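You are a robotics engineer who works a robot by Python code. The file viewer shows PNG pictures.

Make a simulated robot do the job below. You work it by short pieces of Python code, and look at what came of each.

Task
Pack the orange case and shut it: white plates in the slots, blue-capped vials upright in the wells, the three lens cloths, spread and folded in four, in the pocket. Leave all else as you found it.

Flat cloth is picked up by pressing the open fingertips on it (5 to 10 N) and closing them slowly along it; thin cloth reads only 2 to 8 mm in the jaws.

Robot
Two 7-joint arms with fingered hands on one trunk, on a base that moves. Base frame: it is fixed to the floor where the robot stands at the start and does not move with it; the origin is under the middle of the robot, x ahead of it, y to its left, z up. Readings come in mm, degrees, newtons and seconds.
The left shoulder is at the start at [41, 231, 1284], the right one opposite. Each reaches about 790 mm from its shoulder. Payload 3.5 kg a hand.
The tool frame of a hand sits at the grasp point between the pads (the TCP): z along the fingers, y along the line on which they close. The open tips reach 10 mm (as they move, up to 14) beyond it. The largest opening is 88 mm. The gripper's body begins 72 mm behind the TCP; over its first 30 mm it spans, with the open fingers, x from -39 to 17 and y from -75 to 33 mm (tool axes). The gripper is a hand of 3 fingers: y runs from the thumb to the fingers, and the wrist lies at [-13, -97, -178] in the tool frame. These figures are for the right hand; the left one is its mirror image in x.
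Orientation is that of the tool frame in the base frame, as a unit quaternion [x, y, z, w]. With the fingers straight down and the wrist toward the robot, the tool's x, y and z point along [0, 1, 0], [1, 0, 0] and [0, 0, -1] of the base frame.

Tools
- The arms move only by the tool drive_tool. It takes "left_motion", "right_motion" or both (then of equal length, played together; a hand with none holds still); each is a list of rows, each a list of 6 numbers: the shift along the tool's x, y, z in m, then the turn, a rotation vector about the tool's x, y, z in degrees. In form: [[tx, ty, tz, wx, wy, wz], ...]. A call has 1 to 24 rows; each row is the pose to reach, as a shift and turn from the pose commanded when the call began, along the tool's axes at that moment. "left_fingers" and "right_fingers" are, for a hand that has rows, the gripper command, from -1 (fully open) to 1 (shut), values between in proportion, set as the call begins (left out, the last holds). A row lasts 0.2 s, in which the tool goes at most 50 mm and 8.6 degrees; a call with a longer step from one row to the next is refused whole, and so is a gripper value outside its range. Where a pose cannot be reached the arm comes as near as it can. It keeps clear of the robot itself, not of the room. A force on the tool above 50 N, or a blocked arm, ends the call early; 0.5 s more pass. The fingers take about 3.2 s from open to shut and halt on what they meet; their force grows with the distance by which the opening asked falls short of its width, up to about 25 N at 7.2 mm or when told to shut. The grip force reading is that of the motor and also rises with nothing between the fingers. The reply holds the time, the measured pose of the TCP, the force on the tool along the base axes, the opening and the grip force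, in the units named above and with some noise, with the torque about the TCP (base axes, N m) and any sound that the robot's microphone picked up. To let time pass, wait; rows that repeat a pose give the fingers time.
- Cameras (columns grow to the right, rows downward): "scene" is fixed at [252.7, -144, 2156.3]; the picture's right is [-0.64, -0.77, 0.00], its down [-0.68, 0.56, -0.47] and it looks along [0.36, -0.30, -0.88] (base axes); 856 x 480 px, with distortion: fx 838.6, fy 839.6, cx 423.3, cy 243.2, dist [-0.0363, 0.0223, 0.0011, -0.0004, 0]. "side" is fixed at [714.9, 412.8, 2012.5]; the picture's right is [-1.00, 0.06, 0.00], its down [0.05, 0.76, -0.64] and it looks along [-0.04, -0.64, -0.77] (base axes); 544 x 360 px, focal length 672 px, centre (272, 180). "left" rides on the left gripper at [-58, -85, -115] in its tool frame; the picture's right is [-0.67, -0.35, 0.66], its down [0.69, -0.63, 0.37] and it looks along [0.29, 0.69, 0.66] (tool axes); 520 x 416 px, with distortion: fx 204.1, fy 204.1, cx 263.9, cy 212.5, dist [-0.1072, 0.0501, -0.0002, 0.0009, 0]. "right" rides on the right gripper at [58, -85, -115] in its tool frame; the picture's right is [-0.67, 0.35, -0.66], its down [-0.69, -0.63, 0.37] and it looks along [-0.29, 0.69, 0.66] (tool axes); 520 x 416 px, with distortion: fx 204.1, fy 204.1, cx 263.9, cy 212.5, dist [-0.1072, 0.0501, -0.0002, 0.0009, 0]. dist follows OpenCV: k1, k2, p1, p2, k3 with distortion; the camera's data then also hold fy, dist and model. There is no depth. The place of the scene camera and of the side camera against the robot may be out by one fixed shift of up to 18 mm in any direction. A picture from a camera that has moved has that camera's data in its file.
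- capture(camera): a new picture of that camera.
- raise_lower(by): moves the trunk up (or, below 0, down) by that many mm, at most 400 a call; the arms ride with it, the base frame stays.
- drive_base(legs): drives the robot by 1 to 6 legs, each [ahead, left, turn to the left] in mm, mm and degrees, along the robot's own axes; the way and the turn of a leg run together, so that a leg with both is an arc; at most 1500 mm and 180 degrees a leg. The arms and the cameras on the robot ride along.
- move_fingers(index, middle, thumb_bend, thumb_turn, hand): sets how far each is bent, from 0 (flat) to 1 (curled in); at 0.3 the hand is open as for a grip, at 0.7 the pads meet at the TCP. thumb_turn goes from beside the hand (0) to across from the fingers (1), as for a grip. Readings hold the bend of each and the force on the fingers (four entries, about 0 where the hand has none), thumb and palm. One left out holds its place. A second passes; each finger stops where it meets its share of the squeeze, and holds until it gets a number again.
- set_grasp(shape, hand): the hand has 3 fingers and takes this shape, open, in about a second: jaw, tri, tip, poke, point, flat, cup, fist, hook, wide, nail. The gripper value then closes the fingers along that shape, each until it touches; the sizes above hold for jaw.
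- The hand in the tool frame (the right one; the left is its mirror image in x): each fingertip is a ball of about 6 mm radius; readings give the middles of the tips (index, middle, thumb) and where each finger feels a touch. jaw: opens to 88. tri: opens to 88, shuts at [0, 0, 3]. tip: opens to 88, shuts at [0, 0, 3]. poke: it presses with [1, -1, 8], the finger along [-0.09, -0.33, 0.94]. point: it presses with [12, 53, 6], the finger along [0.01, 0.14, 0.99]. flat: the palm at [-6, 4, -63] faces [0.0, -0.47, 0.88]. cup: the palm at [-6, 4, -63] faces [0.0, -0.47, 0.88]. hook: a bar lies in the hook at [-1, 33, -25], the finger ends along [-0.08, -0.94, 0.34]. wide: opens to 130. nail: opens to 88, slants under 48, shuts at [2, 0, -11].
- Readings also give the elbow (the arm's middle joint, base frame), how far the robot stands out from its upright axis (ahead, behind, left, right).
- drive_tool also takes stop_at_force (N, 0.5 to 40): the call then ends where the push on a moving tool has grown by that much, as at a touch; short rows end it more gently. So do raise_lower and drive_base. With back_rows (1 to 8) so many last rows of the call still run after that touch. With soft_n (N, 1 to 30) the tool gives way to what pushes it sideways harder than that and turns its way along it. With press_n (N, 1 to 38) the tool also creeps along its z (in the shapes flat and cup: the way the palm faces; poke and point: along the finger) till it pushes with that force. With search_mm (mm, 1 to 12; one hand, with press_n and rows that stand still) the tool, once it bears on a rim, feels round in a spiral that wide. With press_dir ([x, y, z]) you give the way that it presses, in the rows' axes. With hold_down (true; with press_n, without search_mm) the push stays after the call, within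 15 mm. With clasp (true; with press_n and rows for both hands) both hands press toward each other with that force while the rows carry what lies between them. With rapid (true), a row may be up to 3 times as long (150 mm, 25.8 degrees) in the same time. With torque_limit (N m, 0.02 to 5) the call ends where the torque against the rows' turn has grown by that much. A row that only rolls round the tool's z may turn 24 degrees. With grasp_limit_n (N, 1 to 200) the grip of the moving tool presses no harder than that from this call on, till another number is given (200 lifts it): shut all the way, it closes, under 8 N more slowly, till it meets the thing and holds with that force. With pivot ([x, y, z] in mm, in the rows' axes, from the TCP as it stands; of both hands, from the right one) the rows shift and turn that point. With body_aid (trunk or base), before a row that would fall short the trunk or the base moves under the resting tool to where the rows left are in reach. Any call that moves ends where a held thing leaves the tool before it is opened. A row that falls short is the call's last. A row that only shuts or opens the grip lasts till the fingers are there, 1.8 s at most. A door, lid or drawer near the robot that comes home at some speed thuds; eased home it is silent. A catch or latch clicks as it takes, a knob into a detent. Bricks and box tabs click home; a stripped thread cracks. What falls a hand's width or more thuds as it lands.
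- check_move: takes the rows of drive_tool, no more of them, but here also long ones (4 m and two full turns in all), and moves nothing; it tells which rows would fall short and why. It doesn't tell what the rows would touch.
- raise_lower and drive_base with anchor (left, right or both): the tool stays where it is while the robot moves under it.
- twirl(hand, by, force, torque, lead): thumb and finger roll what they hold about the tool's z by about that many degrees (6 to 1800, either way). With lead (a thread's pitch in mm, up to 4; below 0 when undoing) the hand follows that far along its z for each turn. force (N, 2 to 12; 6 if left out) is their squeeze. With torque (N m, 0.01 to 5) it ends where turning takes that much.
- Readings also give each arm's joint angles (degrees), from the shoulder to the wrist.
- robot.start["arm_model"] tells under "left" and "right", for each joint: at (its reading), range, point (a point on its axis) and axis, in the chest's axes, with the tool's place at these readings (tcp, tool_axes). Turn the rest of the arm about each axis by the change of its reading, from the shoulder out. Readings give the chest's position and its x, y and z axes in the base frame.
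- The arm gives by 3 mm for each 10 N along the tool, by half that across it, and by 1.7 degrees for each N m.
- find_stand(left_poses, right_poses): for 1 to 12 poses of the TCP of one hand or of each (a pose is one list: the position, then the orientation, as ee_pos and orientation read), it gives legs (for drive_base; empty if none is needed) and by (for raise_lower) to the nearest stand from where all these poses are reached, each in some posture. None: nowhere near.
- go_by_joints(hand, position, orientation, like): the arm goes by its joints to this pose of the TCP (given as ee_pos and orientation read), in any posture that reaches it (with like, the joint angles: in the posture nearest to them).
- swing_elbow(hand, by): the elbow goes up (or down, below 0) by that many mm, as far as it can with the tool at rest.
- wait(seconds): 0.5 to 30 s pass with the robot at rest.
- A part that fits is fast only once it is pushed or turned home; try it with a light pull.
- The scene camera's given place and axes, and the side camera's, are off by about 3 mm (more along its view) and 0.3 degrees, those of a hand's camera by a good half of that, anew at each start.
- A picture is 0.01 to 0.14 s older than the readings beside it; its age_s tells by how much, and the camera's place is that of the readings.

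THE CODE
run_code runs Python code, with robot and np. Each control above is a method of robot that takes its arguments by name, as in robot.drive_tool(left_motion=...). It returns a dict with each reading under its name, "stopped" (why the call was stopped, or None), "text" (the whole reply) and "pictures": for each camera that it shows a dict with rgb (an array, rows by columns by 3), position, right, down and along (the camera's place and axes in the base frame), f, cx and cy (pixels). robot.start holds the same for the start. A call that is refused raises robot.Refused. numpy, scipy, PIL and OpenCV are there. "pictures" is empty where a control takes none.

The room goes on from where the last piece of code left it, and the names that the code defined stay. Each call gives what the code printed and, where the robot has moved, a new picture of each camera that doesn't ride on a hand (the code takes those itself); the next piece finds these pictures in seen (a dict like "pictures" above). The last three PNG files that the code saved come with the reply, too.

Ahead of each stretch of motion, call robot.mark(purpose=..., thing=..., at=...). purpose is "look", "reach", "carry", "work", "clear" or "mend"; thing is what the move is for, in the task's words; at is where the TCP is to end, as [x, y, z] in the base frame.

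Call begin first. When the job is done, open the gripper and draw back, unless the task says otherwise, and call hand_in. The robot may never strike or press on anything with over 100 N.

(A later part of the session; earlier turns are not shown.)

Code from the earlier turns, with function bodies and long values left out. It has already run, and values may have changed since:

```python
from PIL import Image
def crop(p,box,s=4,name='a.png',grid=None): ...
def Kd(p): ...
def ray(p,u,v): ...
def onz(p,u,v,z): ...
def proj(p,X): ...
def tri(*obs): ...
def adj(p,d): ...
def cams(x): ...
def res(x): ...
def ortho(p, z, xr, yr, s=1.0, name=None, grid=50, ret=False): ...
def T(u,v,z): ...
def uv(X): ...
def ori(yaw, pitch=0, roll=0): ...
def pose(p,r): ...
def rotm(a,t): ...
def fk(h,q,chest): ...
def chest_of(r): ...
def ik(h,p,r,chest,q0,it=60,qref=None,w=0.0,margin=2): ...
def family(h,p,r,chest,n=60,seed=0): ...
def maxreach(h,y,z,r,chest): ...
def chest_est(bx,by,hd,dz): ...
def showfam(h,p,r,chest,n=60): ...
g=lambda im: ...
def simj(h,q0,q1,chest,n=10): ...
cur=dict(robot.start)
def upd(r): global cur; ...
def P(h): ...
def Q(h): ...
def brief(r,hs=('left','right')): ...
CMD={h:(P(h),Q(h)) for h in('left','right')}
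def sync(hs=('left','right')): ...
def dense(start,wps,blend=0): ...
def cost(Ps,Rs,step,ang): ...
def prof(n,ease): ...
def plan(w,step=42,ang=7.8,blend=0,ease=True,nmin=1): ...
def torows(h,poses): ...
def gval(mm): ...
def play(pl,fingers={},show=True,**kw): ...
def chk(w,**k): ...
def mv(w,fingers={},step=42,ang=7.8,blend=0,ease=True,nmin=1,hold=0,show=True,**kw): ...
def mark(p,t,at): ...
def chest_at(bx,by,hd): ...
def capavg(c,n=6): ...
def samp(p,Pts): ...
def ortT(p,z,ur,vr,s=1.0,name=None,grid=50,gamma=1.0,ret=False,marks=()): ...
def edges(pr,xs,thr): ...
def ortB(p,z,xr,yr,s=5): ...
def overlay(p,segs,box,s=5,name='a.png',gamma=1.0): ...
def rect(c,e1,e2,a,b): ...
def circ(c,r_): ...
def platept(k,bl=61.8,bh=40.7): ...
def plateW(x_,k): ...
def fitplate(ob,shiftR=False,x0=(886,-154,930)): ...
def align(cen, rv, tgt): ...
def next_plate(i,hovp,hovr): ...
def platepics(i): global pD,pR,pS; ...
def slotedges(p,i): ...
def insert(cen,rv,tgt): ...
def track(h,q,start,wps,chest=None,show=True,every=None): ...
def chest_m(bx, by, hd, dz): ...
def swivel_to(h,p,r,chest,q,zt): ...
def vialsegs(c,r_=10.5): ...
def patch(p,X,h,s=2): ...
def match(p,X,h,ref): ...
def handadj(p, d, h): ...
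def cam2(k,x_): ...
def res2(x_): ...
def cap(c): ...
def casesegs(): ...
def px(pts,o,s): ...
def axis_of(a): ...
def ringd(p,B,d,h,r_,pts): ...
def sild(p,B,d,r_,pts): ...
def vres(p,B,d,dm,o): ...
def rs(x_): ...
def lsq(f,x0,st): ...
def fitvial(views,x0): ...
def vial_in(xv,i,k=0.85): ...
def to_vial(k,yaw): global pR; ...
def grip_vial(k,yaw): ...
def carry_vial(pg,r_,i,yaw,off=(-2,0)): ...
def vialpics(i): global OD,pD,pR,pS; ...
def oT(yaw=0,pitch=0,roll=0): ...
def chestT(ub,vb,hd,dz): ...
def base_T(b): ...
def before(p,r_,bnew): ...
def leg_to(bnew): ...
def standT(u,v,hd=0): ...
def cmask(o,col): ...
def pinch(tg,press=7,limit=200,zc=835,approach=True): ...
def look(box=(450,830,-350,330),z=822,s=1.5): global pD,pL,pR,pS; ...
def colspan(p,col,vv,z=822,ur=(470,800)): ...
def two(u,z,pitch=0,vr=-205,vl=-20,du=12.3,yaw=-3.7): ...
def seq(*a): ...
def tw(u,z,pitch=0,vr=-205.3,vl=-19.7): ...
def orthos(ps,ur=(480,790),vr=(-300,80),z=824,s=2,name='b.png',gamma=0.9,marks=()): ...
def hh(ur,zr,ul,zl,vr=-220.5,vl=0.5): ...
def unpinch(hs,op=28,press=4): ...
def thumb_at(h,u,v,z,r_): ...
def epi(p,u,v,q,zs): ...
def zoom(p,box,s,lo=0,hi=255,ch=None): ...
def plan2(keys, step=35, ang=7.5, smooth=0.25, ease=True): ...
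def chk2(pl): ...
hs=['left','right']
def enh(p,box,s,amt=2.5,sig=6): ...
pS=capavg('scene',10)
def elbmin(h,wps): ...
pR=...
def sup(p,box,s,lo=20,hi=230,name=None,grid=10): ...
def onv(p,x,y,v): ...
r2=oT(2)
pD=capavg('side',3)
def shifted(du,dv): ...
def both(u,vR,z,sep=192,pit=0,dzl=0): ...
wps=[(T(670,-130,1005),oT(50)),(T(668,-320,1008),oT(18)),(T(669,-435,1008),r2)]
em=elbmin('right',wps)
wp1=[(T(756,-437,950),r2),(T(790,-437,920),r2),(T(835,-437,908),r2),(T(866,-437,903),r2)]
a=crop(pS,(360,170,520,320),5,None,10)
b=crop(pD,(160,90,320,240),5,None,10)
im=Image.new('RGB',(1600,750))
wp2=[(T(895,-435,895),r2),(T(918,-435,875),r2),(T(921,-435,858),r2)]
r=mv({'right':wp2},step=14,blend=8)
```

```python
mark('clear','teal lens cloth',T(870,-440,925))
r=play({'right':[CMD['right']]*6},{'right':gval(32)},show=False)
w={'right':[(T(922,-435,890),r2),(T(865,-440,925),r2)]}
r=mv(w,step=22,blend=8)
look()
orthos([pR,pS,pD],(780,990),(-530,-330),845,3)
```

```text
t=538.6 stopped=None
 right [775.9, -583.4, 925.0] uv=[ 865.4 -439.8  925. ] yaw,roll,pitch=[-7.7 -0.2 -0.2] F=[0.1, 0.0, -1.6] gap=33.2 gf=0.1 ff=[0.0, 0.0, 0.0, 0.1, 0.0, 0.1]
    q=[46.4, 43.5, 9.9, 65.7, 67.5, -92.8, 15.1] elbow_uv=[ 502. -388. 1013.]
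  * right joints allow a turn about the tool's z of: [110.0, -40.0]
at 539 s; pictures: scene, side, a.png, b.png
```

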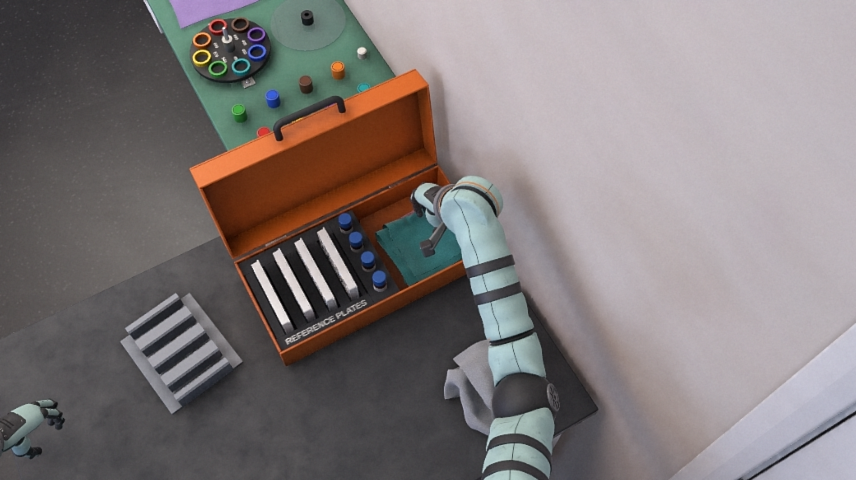

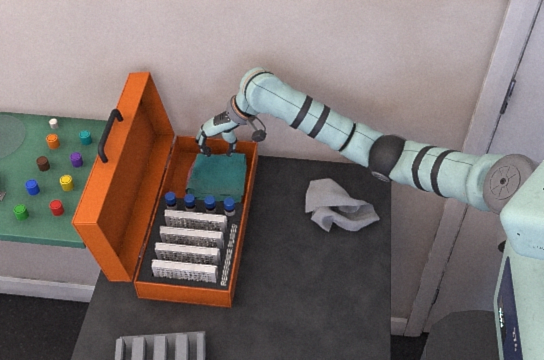

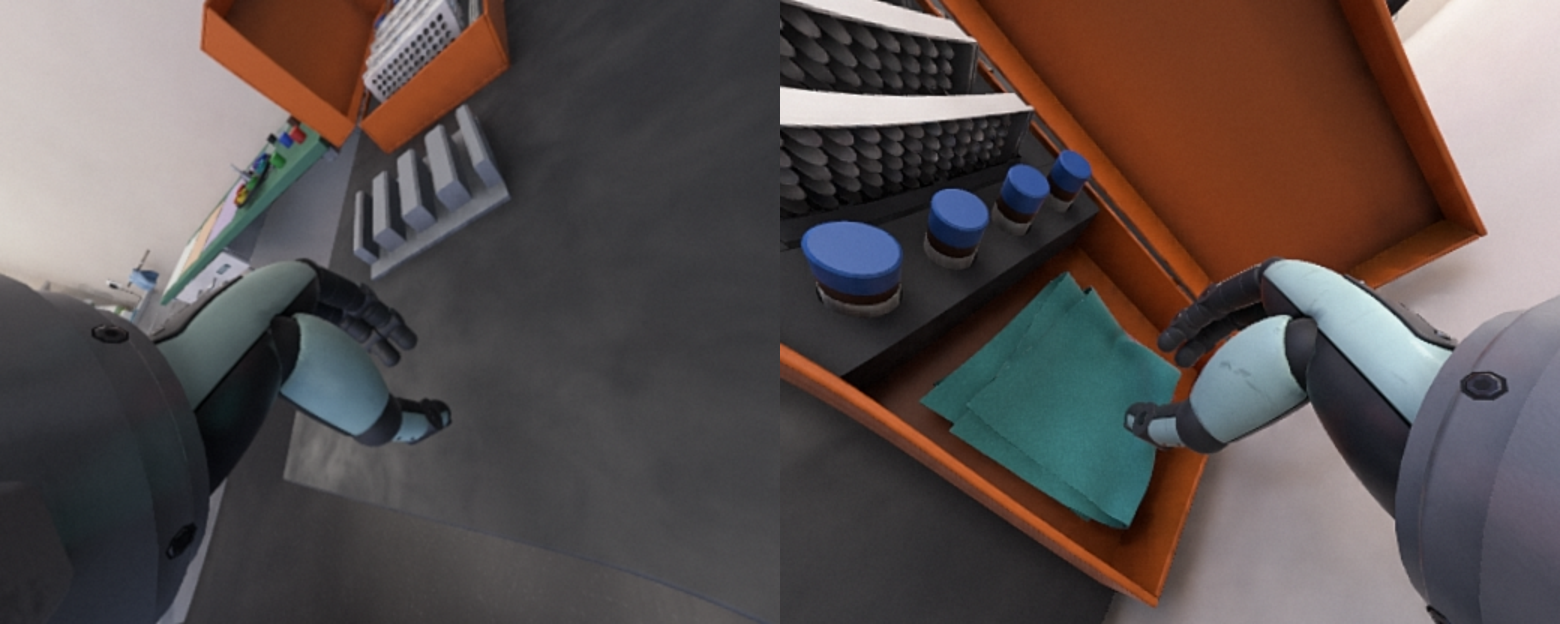

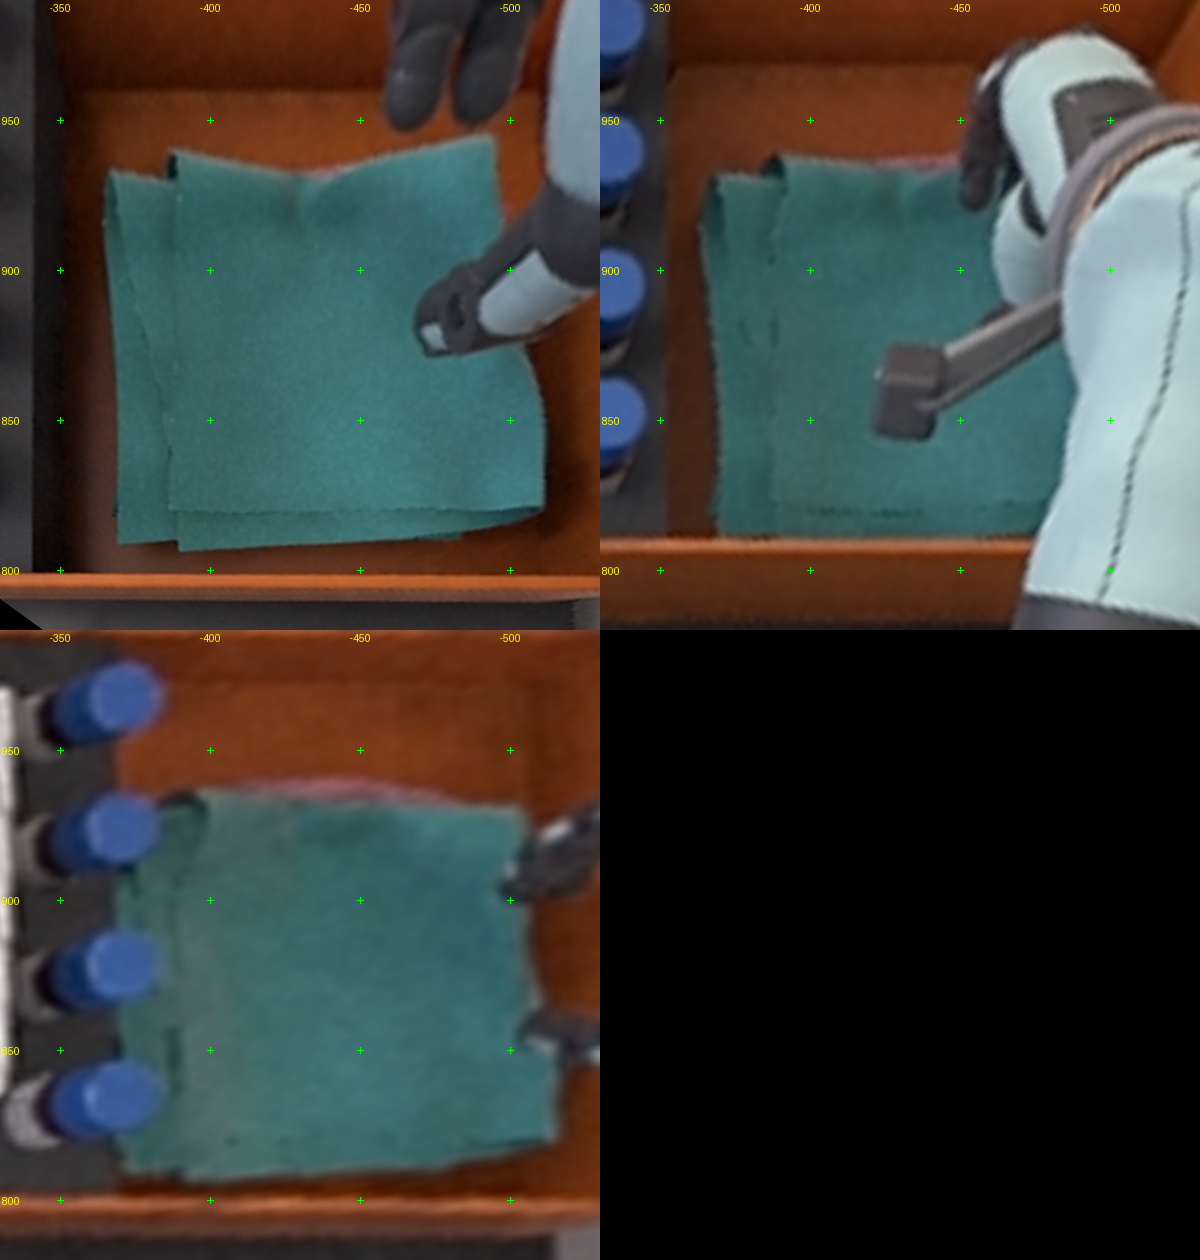

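```python
sS=dict(pS);sS['rgb']=robot.start['pictures']['scene']['rgb'];sS['f32']=sS['rgb'].astype('f4')
sD=dict(pD);sD['rgb']=robot.start['pictures']['side']['rgb'];sD['f32']=sD['rgb'].astype('f4')
a=sup(sS,(430,325,530,455),7,40,200);b=sup(sD,(295,165,395,245),8,40,200)
im=Image.new('RGB',(1500,910));im.paste(a,(0,0));im.paste(b,(700,0));im.save('a.png')
orthos([sS,sD],(480,710),(-500,-300),828,3.6)
```

```text
at 539 s; pictures: a.png, b.png
```

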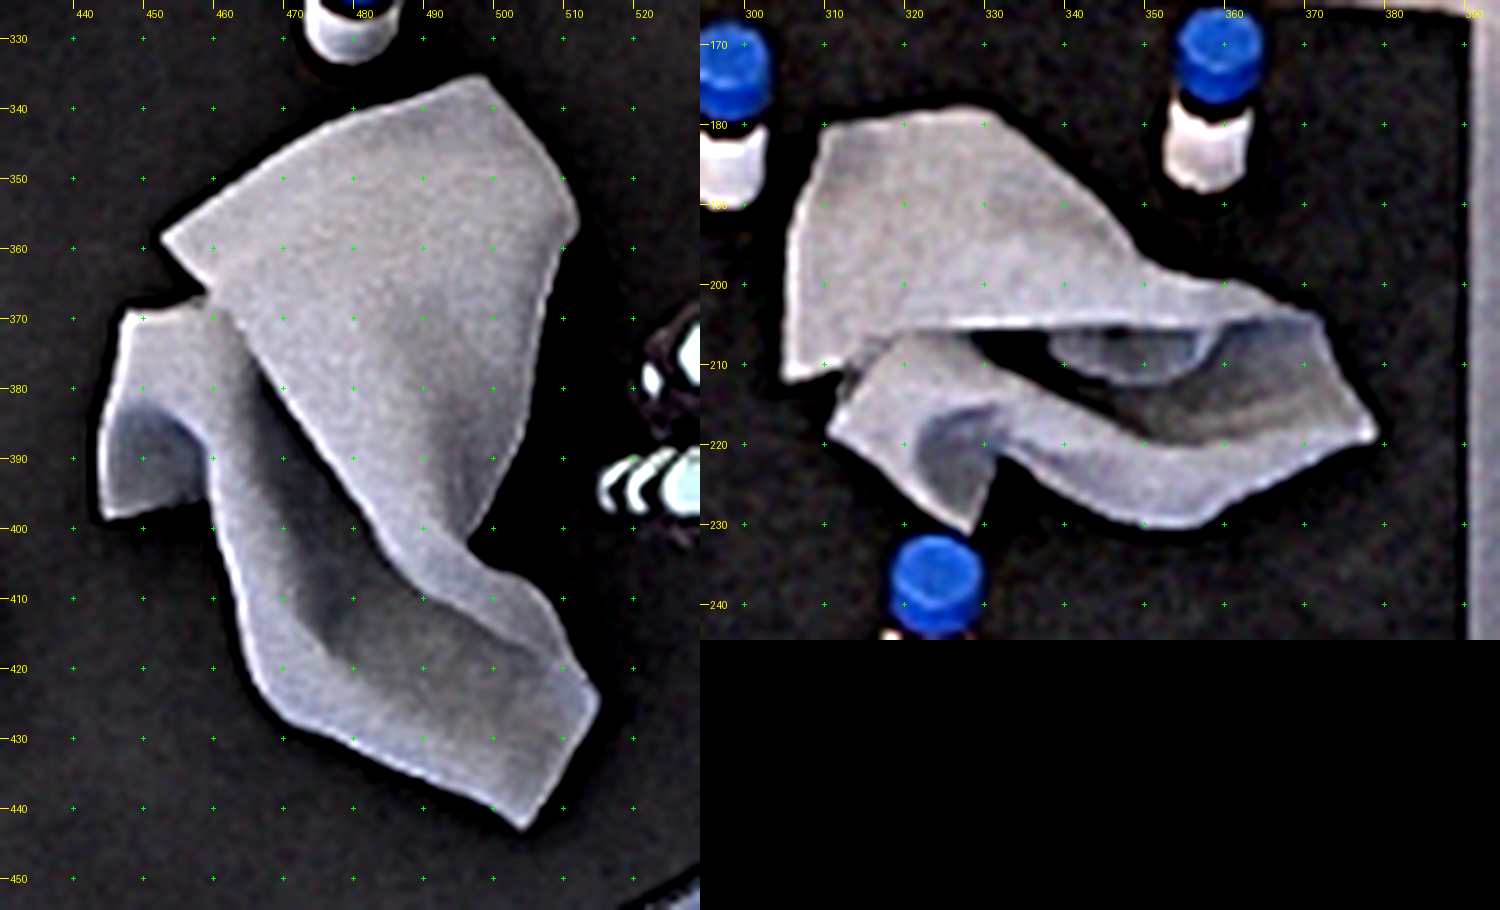

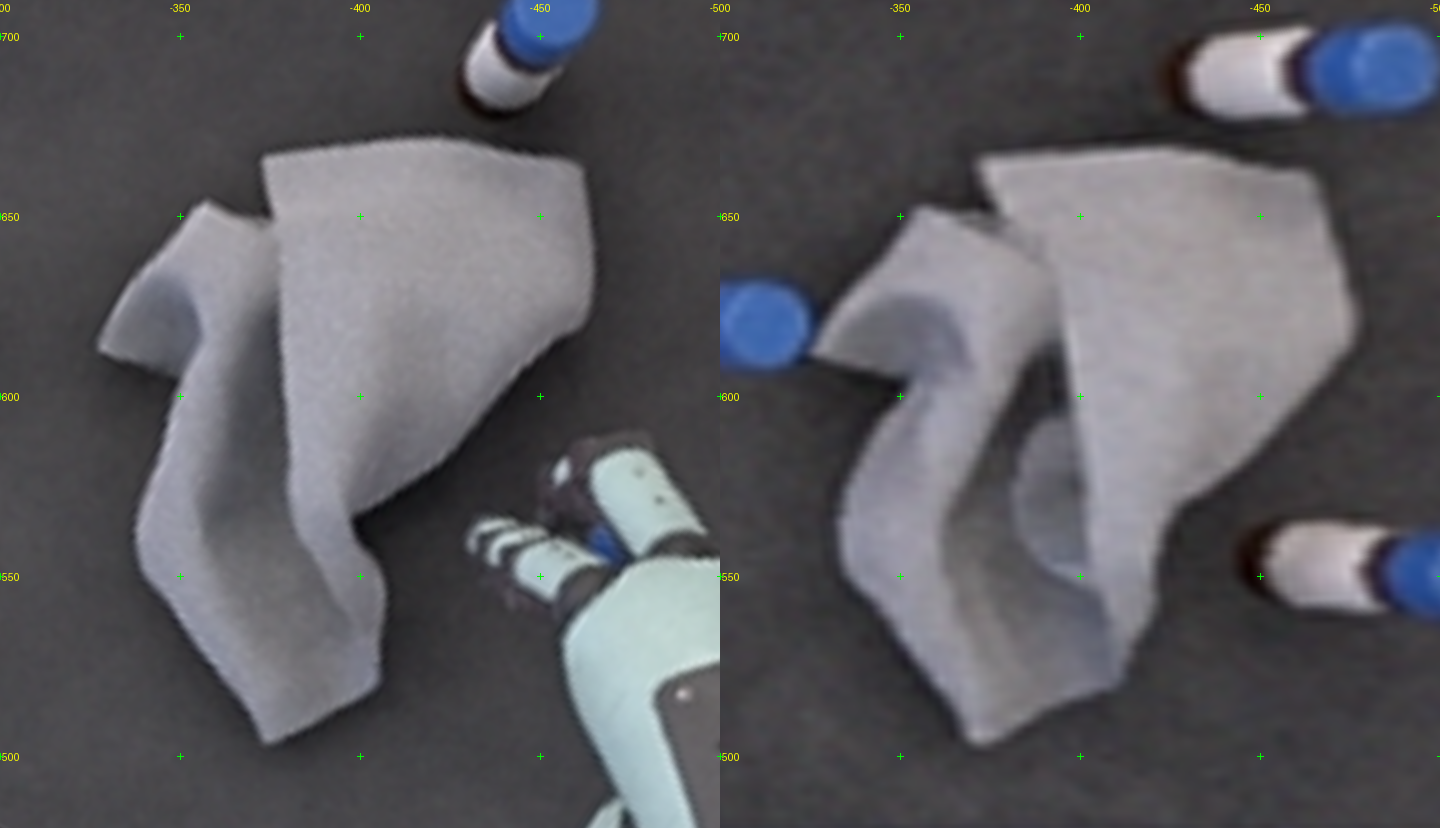

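```python
for n,a,b in [('A',(452.5,358.5),(305,212)),('farfold',(498.5,335),(310,180.5)),('B',(504,443),(379,219)),('fold',(515,424),(371.5,204)),('C',(444.5,398.5),(328,231)),('C2',(447.5,369),(310.3,218.5)),('rr',(512,356),(329,177.5))]:
    X,e=tri((sS,*a),(sD,*b));print(n,uv(X),e)
def match(pa,pts,pb,poly,zs=np.arange(818,885,0.5)):
    poly=np.array(poly,float);out=[]
    for x,y in pts:
        best=None
        for z in zs:
            X=onz(pa,x,y,z);q=proj(pb,X)
            d=min(np.linalg.norm(q-(a+np.clip((q-a)@(b-a)/((b-a)@(b-a)),0,1)*(b-a))) for a,b in zip(poly[:-1],poly[1:]))
            if best is None or d<best[0]: best=(d,X)
        out.append(uv(best[1]).round().tolist()+[round(float(best[0]),1)])
    return out
print(match(sS,[(459,366),(466,376),(475,388),(484,401),(490,409),(500,415)],sD,[(305,212),(313,210),(317,206.5),(330,205.5),(345,205.5),(358,205.5),(366,204),(371,204)]))
print(match(sS,[(460,353),(468,347),(477,342),(488,338.5)],sD,[(305,212),(305,203),(306,193),(308.5,186),(310,180.5)]))
```

```text
A [ 666.1 -373.1  827.2] [0.3, 0.3]
farfold [ 662.3 -460.1  832.9] [0.5, 0.5]
B [ 503.8 -373.7  825. ] [0.6, 0.6]
fold [ 520.7 -403.4  836.6] [1.0, 1.0]
C [ 612.9 -327.   827.7] [0.5, 0.5]
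C2 [ 653.6 -356.2  828.1] [0.8, 0.8]
rr [ 617.5 -456.6  850.9] [2.3, 2.3]
[[646.0, -373.0, 842.0, 0.0], [621.0, -371.0, 858.0, 0.0], [596.0, -373.0, 860.0, 0.0], [570.0, -374.0, 863.0, 0.0], [554.0, -375.0, 864.0, 0.0], [540.0, -385.0, 856.0, 0.0]]
[[667.0, -388.0, 832.0, 0.0], [668.0, -403.0, 839.0, 0.0], [666.0, -420.0, 844.0, 0.0], [663.0, -439.0, 843.0, 0.0]]
at 539 s; pictures: none, as the robot has not moved
```

```python
mark('reach','grey lens cloth',T(680,-402,870))
r=upd(robot.drive_base(legs=[[-98,0,0]]));sync(hs);print(r['robot x, y, heading'],r['stopped'])
w1=[(T(738,-415,915),oT(8,-30))]
rg=oT(15,-45)
w2=[(T(685,-400,885),rg),(T(675,-402,853),rg),(T(640,-404,853),rg),(T(652,-398,866),rg),(T(650,-380,960),oT(10,-25)),(T(640,-250,1130),oT(0,0)),(T(640,-60,1200),oT(0,15))]
q=track('right',cur['right_joint angles'],CMD['right'],w1+w2)
t=chk({'right':w1});print(t)
if t.startswith('every row') and elbmin('right',w1)>-455: r=mv({'right':w1},{'right':gval(40)})
pG1=capavg('right',6);look()
Image.fromarray(pG1['rgb']).resize((1300,1040),Image.BICUBIC).save('b.png')
```

```text
[142.2, 4.6, -9.8] None
[ 738. -415.  915.] q [  68.   41.   -1.   33.   70. -115.   16.] err 0.1 el [ 472. -342. 1090.] wr [ 745. -427. 1117.]
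[ 685. -400.  885.] q [  63.   37.   -0.   39.   76. -136.   25.] err 0.1 el [ 465. -333. 1056.] wr [ 744. -397. 1079.]
[ 675. -402.  853.] q [  59.   36.   -1.   41.   74. -132.   23.] err 0.2 el [ 453. -337. 1036.] wr [ 733. -399. 1047.]
[ 640. -404.  853.] q [  49.   36.    5.   59.   85. -147.   36.] err 0.2 el [ 420. -352.  997.] wr [ 699. -401. 1047.]
[ 652. -398.  866.] q [  52.   36.    4.   56.   85. -148.   37.] err 0.0 el [ 432. -346. 1009.] wr [ 711. -395. 1060.]
[ 650. -380.  960.] q [  45.   42.   10.   85.  107. -157.   60.] err 0.0 el [ 400. -384. 1004.] wr [ 640. -395. 1162.]
[ 640. -250. 1130.] q [  60.   56.   -6.  114.  118. -148.   99.] err 0.0 el [ 421. -414. 1096.] wr [ 543. -263. 1308.]
[ 640.  -60. 1200.] q [  89.   44.  -34.  116.  110. -149.  127.] err 0.0 el [ 496. -311. 1186.] wr [ 500.  -73. 1347.]
min elbow v -414.4
every row is in reach
t=542.5 stopped=None
 right [654.9, -537.4, 914.9] uv=[ 738.3 -415.5  914.9] yaw,roll,pitch=[ -2.1   0.1 -30.2] F=[1.1, -1.2, 0.8] gap=39.2 gf=0.1 ff=[0.0, 0.1, 0.0, 0.0, 0.0, 0.0]
    q=[67.2, 40.9, -0.3, 35.7, 70.8, -117.6, 18.2] elbow_uv=[ 468. -346. 1085.]
  * right joints allow a turn about the tool's z of: [80.0, -10.0]
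at 542 s; pictures: scene, side, a.png, b.png
```

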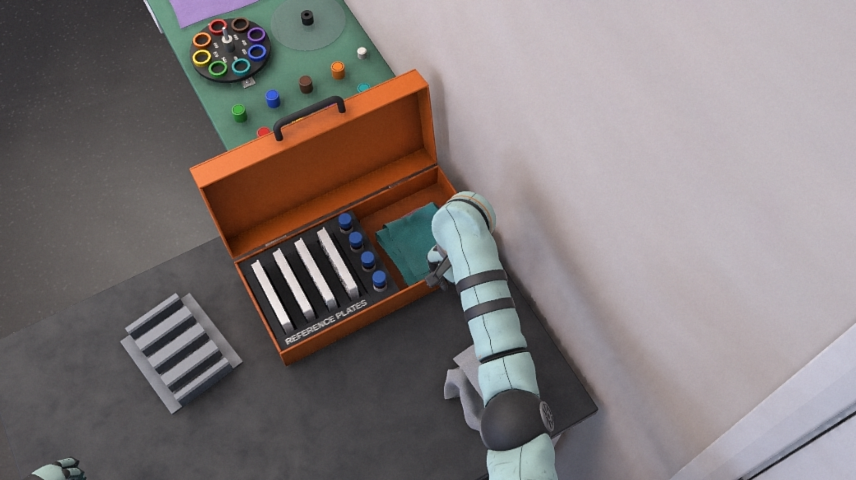

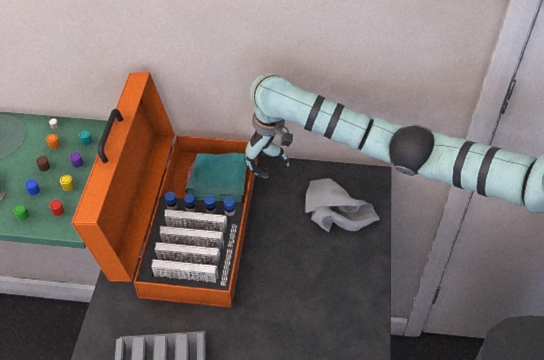

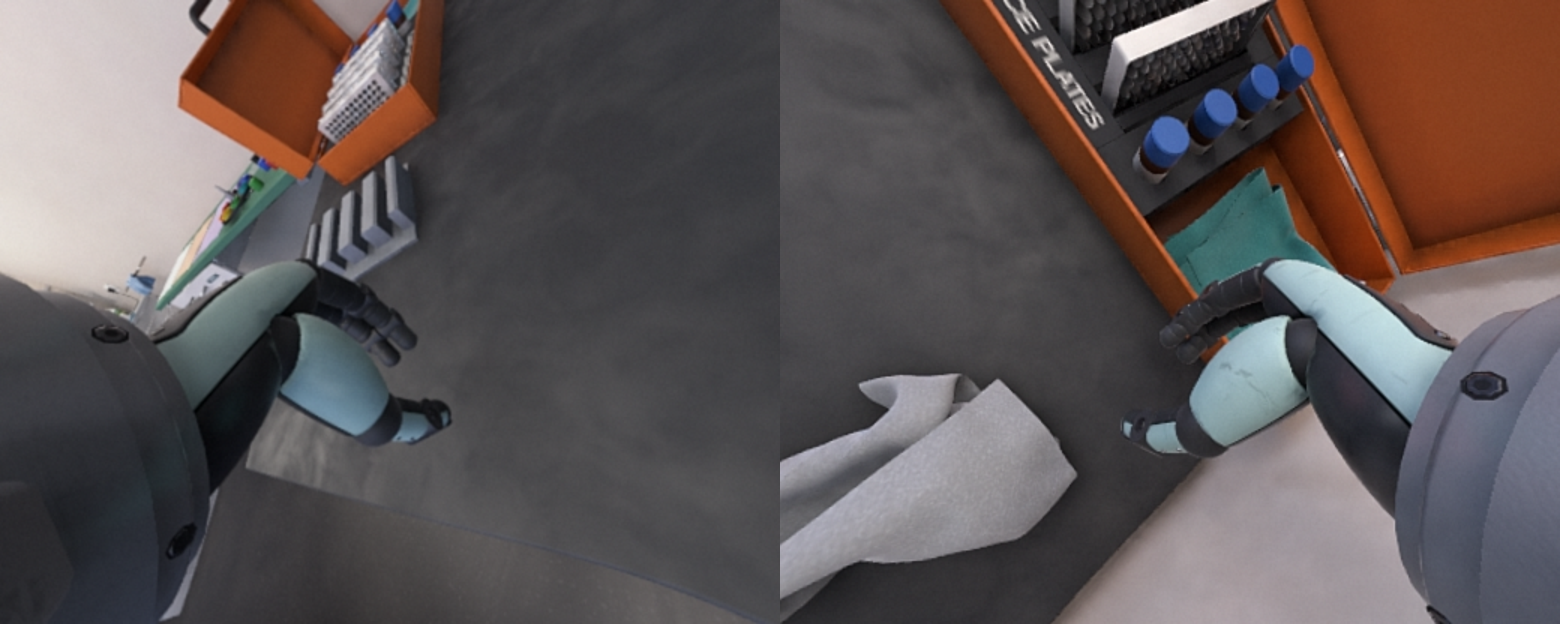

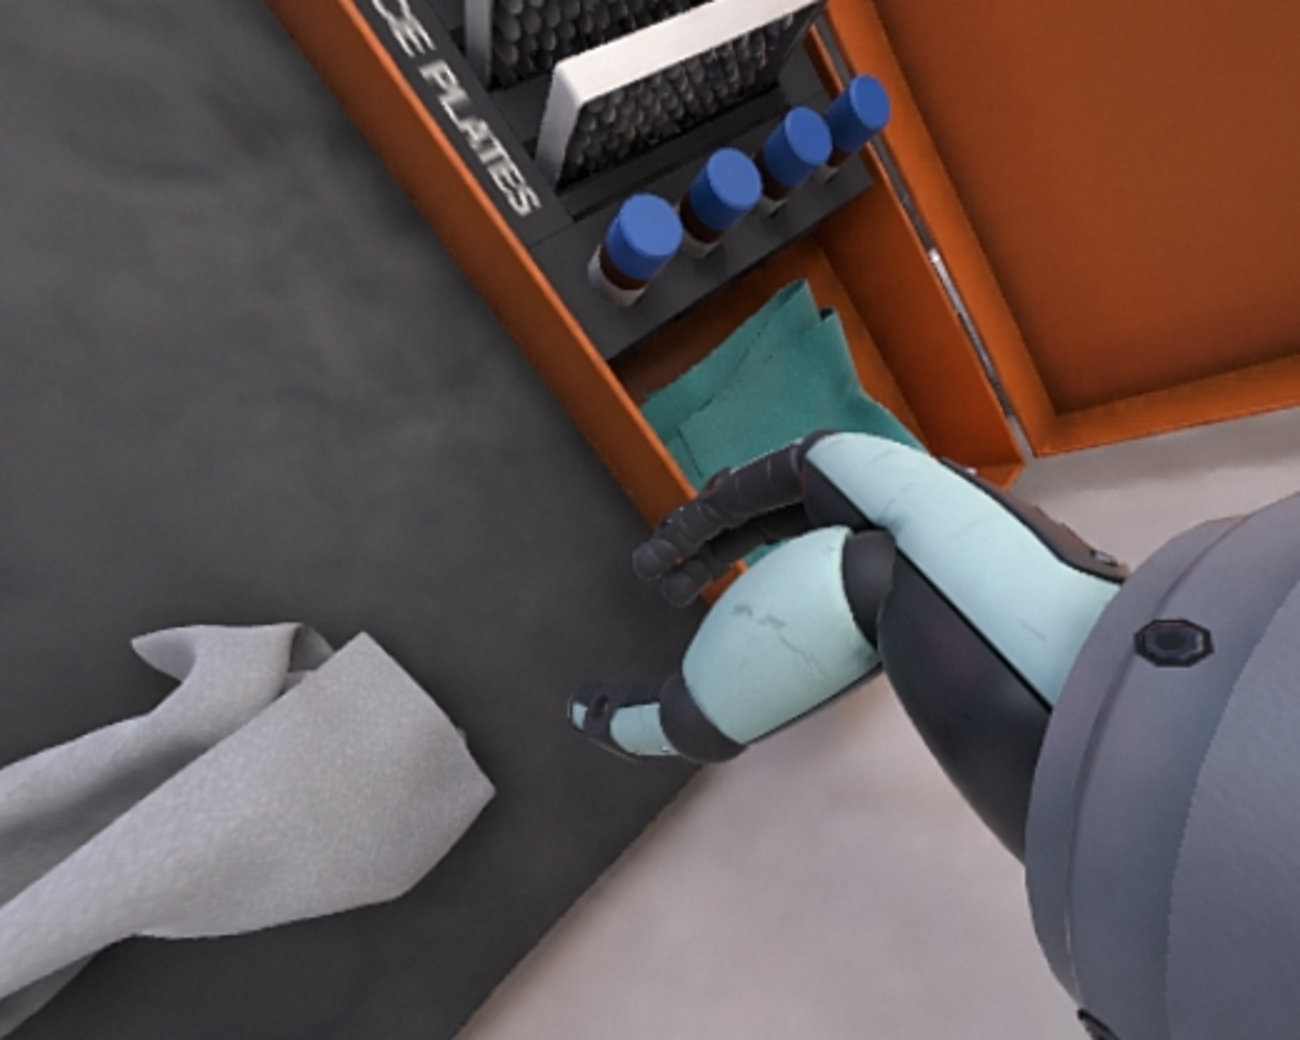

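```python
sup(pG1,(40,235,215,385),7,20,220,'a.png')
X,e=tri((pG1,145.5,253),(sS,452.5,358.5),(sD,305,212));print(uv(X),e)
X,e=tri((pG1,198,316.5),(sS,498.5,335),(sD,310,180.5));print(uv(X),e)
orthos([pG1,sS],(560,700),(-480,-310),838,4)
```

```text
[ 665.8 -373.2  827.5] [0.7, 0.4, 0.4]
[ 661.3 -458.7  835.7] [1.1, 1.0, 1.1]
at 542 s; pictures: a.png, b.png
```

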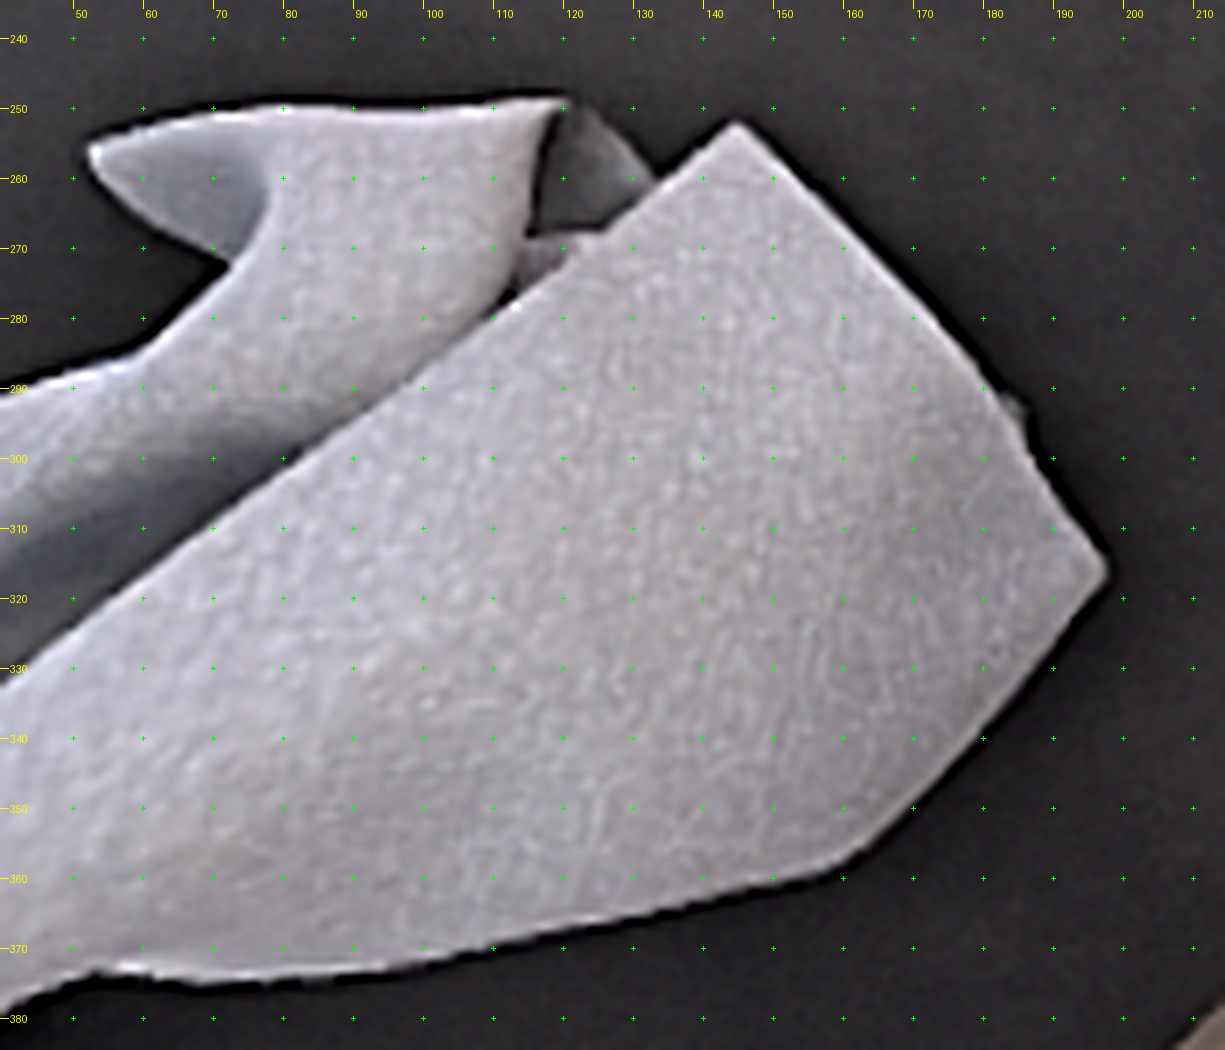

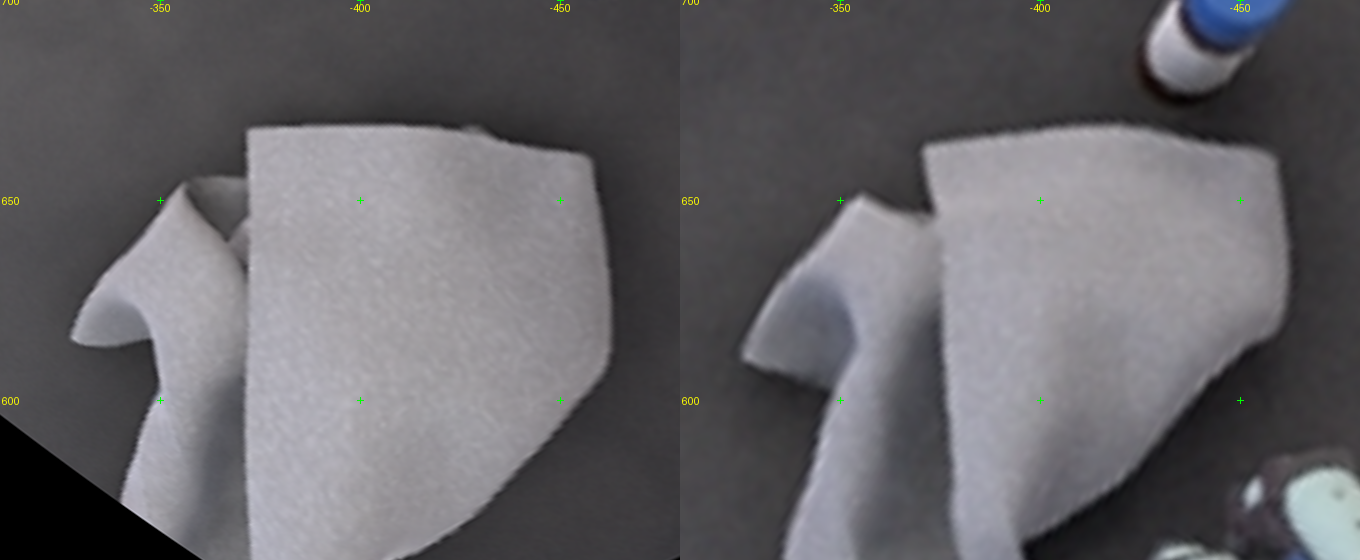

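```python
rg=oT(10,-43)
def fing(u,v,z,gap,r_): return (T(u,v,z)-r_.apply([-2,gap/2+6,3]),r_)
wp=[fing(694,-396,868,39,rg),fing(690,-396,829.5,39,rg),fing(659,-399,829.5,39,rg),fing(655,-399,843,39,rg)]
print([uv(a[0]) for a in wp]);t=chk({'right':wp},blend=6);print(t,elbmin('right',wp))
mark('reach','grey lens cloth',wp[-1][0])
if t.startswith('every row'):
    r=mv({'right':wp[:2]},step=24,blend=10)
    pG2=capavg('right',3)
    r=mv({'right':wp[2:]},step=9,blend=4)
pG3=capavg('right',4);pD=capavg('side',3)
a=sup(pG2,(130,180,330,360),4,20,220,grid=20);b=sup(pG3,(130,180,330,360),4,20,220,grid=20)
im=Image.new('RGB',(1600,720));im.paste(a,(0,0));im.paste(b,(800,0));im.save('a.png')
sup(pD,(275,140,385,240),8,20,220,'b.png')
```

```text
[array([ 677.3, -396.9,  887.6]), array([ 673.3, -396.9,  849.1]), array([ 642.3, -399.9,  849.1]), array([ 638.3, -399.9,  862.6])]
every row is in reach -357.1
t=544.0 stopped=None
 right [593.3, -508.0, 848.6] uv=[ 672.5 -397.3  848.6] yaw,roll,pitch=[ -0.2  -0.1 -43.1] F=[0.8, -0.7, 1.2] gap=39.2 gf=0.0 ff=[0.0, 0.1, 0.0, 0.0, 0.0, 0.1]
    q=[54.8, 36.4, 1.1, 48.4, 77.1, -134.6, 31.2] elbow_uv=[ 441. -345. 1021.]
  * right joints allow a turn about the tool's z of: [90.0, -20.0]
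t=545.9 stopped=None
 right [558.6, -504.7, 862.5] uv=[ 637.8 -400.   862.5] yaw,roll,pitch=[ -0.1  -0.2 -43. ] F=[2.3, -0.6, -1.7] gap=39.2 gf=0.0 ff=[0.0, 0.0, 0.1, 0.1, 0.0, 0.0]
    q=[46.3, 39.8, 1.1, 64.7, 94.4, -149.0, 47.1] elbow_uv=[ 407. -370.  999.]
  * right joints allow a turn about the tool's z of: [110.0, -40.0]
at 546 s; pictures: scene, side, a.png, b.png
```

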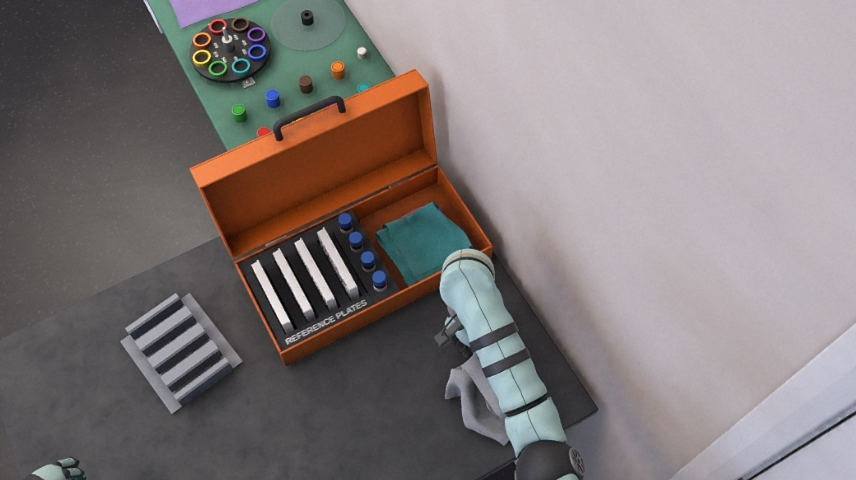

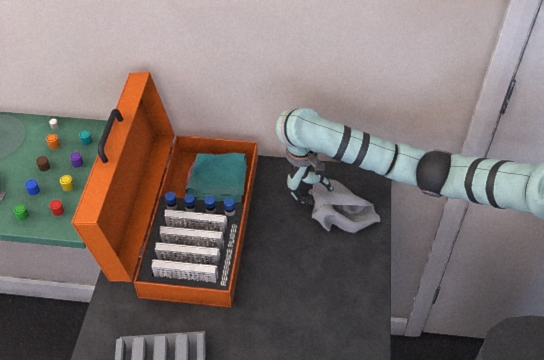

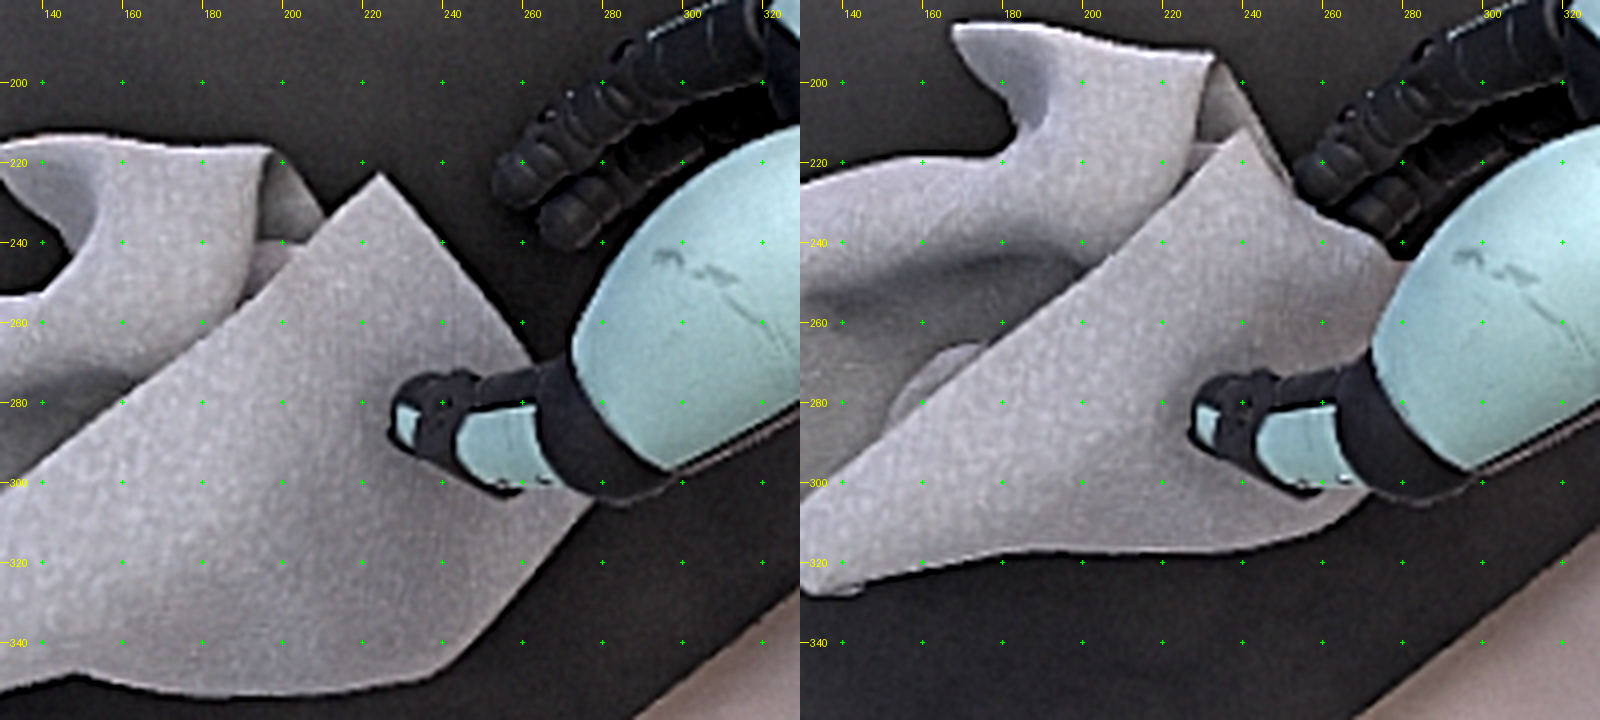

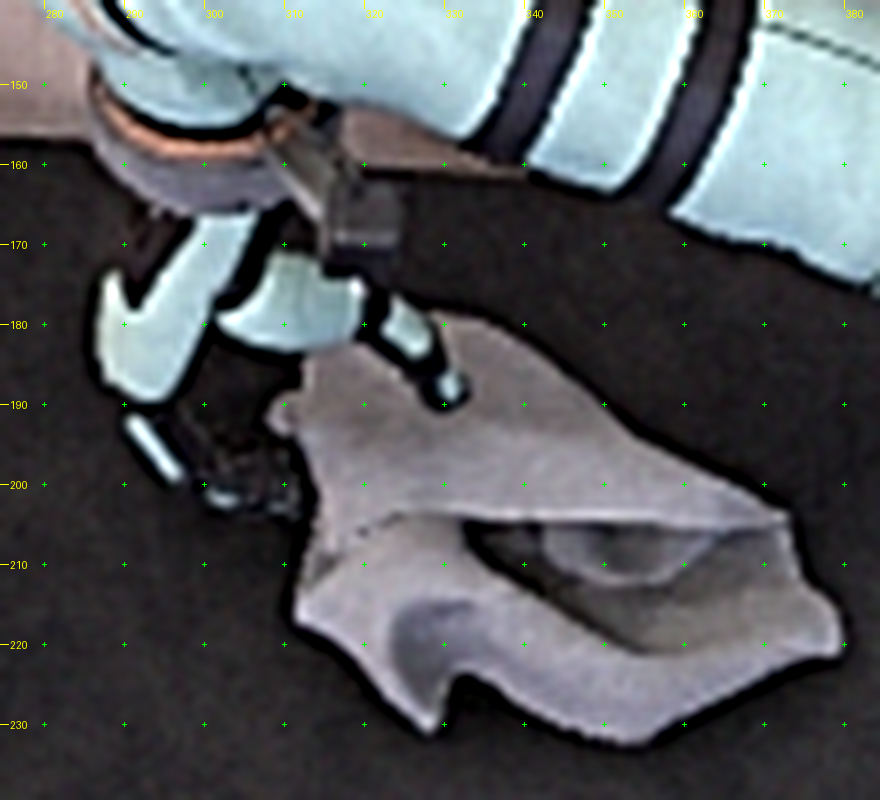

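```python
pS=capavg('scene',6);pD=capavg('side',8);pG3=capavg('right',8)
a=sup(pG3,(215,185,305,275),9,10,200);b=sup(pD,(295,175,335,220),18,10,200,grid=5)
im=Image.new('RGB',(1530,810));im.paste(a,(0,0));im.paste(b,(810,0));im.save('a.png')
for x,y in ((240,211),(252,228),(262,235),(272,239),(278,244)):
    print(epi(pG3,x,y,[pD],[835,840,845,850,855]))
ft=[P('right')+Q('right').apply(t) for t in cur['right_fingertips']];print([uv(f) for f in ft],proj(pD,ft),proj(pG3,ft))
```

```text
[(835, [646.0, -376.0], [[314.2, 209.6]]), (840, [646.0, -375.0], [[314.3, 208.6]]), (845, [646.0, -374.0], [[314.4, 207.5]]), (850, [646.0, -373.0], [[314.5, 206.5]]), (855, [646.0, -372.0], [[314.6, 205.5]])]
[(835, [646.0, -394.0], [[314.8, 203.1]]), (840, [646.0, -392.0], [[314.9, 202.3]]), (845, [646.0, -391.0], [[315.0, 201.4]]), (850, [646.0, -389.0], [[315.1, 200.6]]), (855, [646.0, -388.0], [[315.2, 199.8]])]
[(835, [650.0, -404.0], [[313.6, 199.2]]), (840, [650.0, -403.0], [[313.7, 198.5]]), (845, [649.0, -401.0], [[313.8, 197.8]]), (850, [649.0, -399.0], [[313.9, 197.1]]), (855, [649.0, -397.0], [[314.1, 196.3]])]
[(835, [655.0, -413.0], [[311.5, 196.0]]), (840, [654.0, -411.0], [[311.7, 195.4]]), (845, [654.0, -409.0], [[311.9, 194.7]]), (850, [654.0, -407.0], [[312.0, 194.1]]), (855, [653.0, -404.0], [[312.2, 193.5]])]
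[(835, [657.0, -421.0], [[310.9, 193.4]]), (840, [656.0, -418.0], [[311.1, 192.8]]), (845, [656.0, -416.0], [[311.3, 192.2]]), (850, [656.0, -413.0], [[311.5, 191.7]]), (855, [655.0, -411.0], [[311.7, 191.1]])]
[array([ 654. , -392.3,  843.1]), array([ 655.6, -406.4,  843.1]), array([ 617.2, -403.1,  878.7])] [[311.3 201.1]
 [311.1 196.1]
 [329.3 188.5]] [[260.7 223.1]
 [271.2 235.2]
 [236.9 280.2]]
at 546 s; pictures: a.png
```

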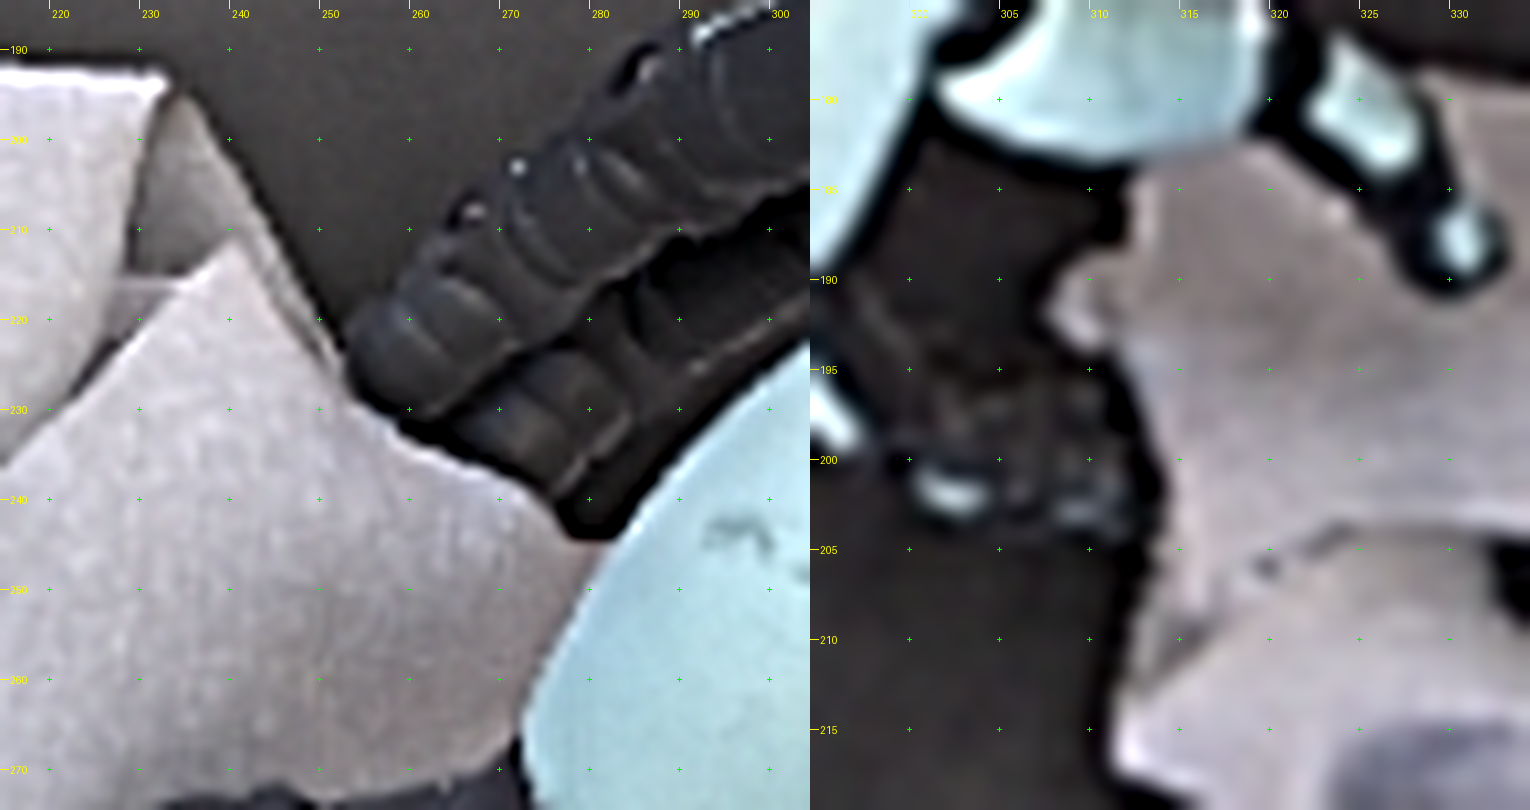

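```python
wp=[fing(655,-400,835,39,rg),fing(639,-402,835.5,39,rg)]
mark('reach','grey lens cloth',wp[-1][0])
r=mv({'right':wp[:1]},step=9,show=False)
pG2=capavg('right',3)
a=sup(pG2,(190,170,330,310),5,10,200)
r=mv({'right':wp[1:]},step=9)
pG3=capavg('right',4);pD=capavg('side',6)
b=sup(pG3,(190,170,330,310),5,10,200)
im=Image.new('RGB',(1400,700));im.paste(a,(0,0));im.paste(b,(700,0));im.save('a.png')
sup(pD,(285,165,355,235),12,10,200,'b.png')
```

```text
t=547.9 stopped=None
 right [542.9, -505.3, 855.2] uv=[ 622.4 -403.3  855.2] yaw,roll,pitch=[ -0.   0. -43.] F=[3.0, -1.1, 0.8] gap=39.2 gf=0.0 ff=[0.1, 0.1, 0.0, 0.0, 0.0, 0.0]
    q=[42.7, 42.9, -1.9, 68.9, 98.2, -146.6, 48.3] elbow_uv=[ 390. -386.  995.]
  * right joints allow a turn about the tool's z of: [120.0, -50.0]
at 548 s; pictures: scene, side, a.png, b.png
```

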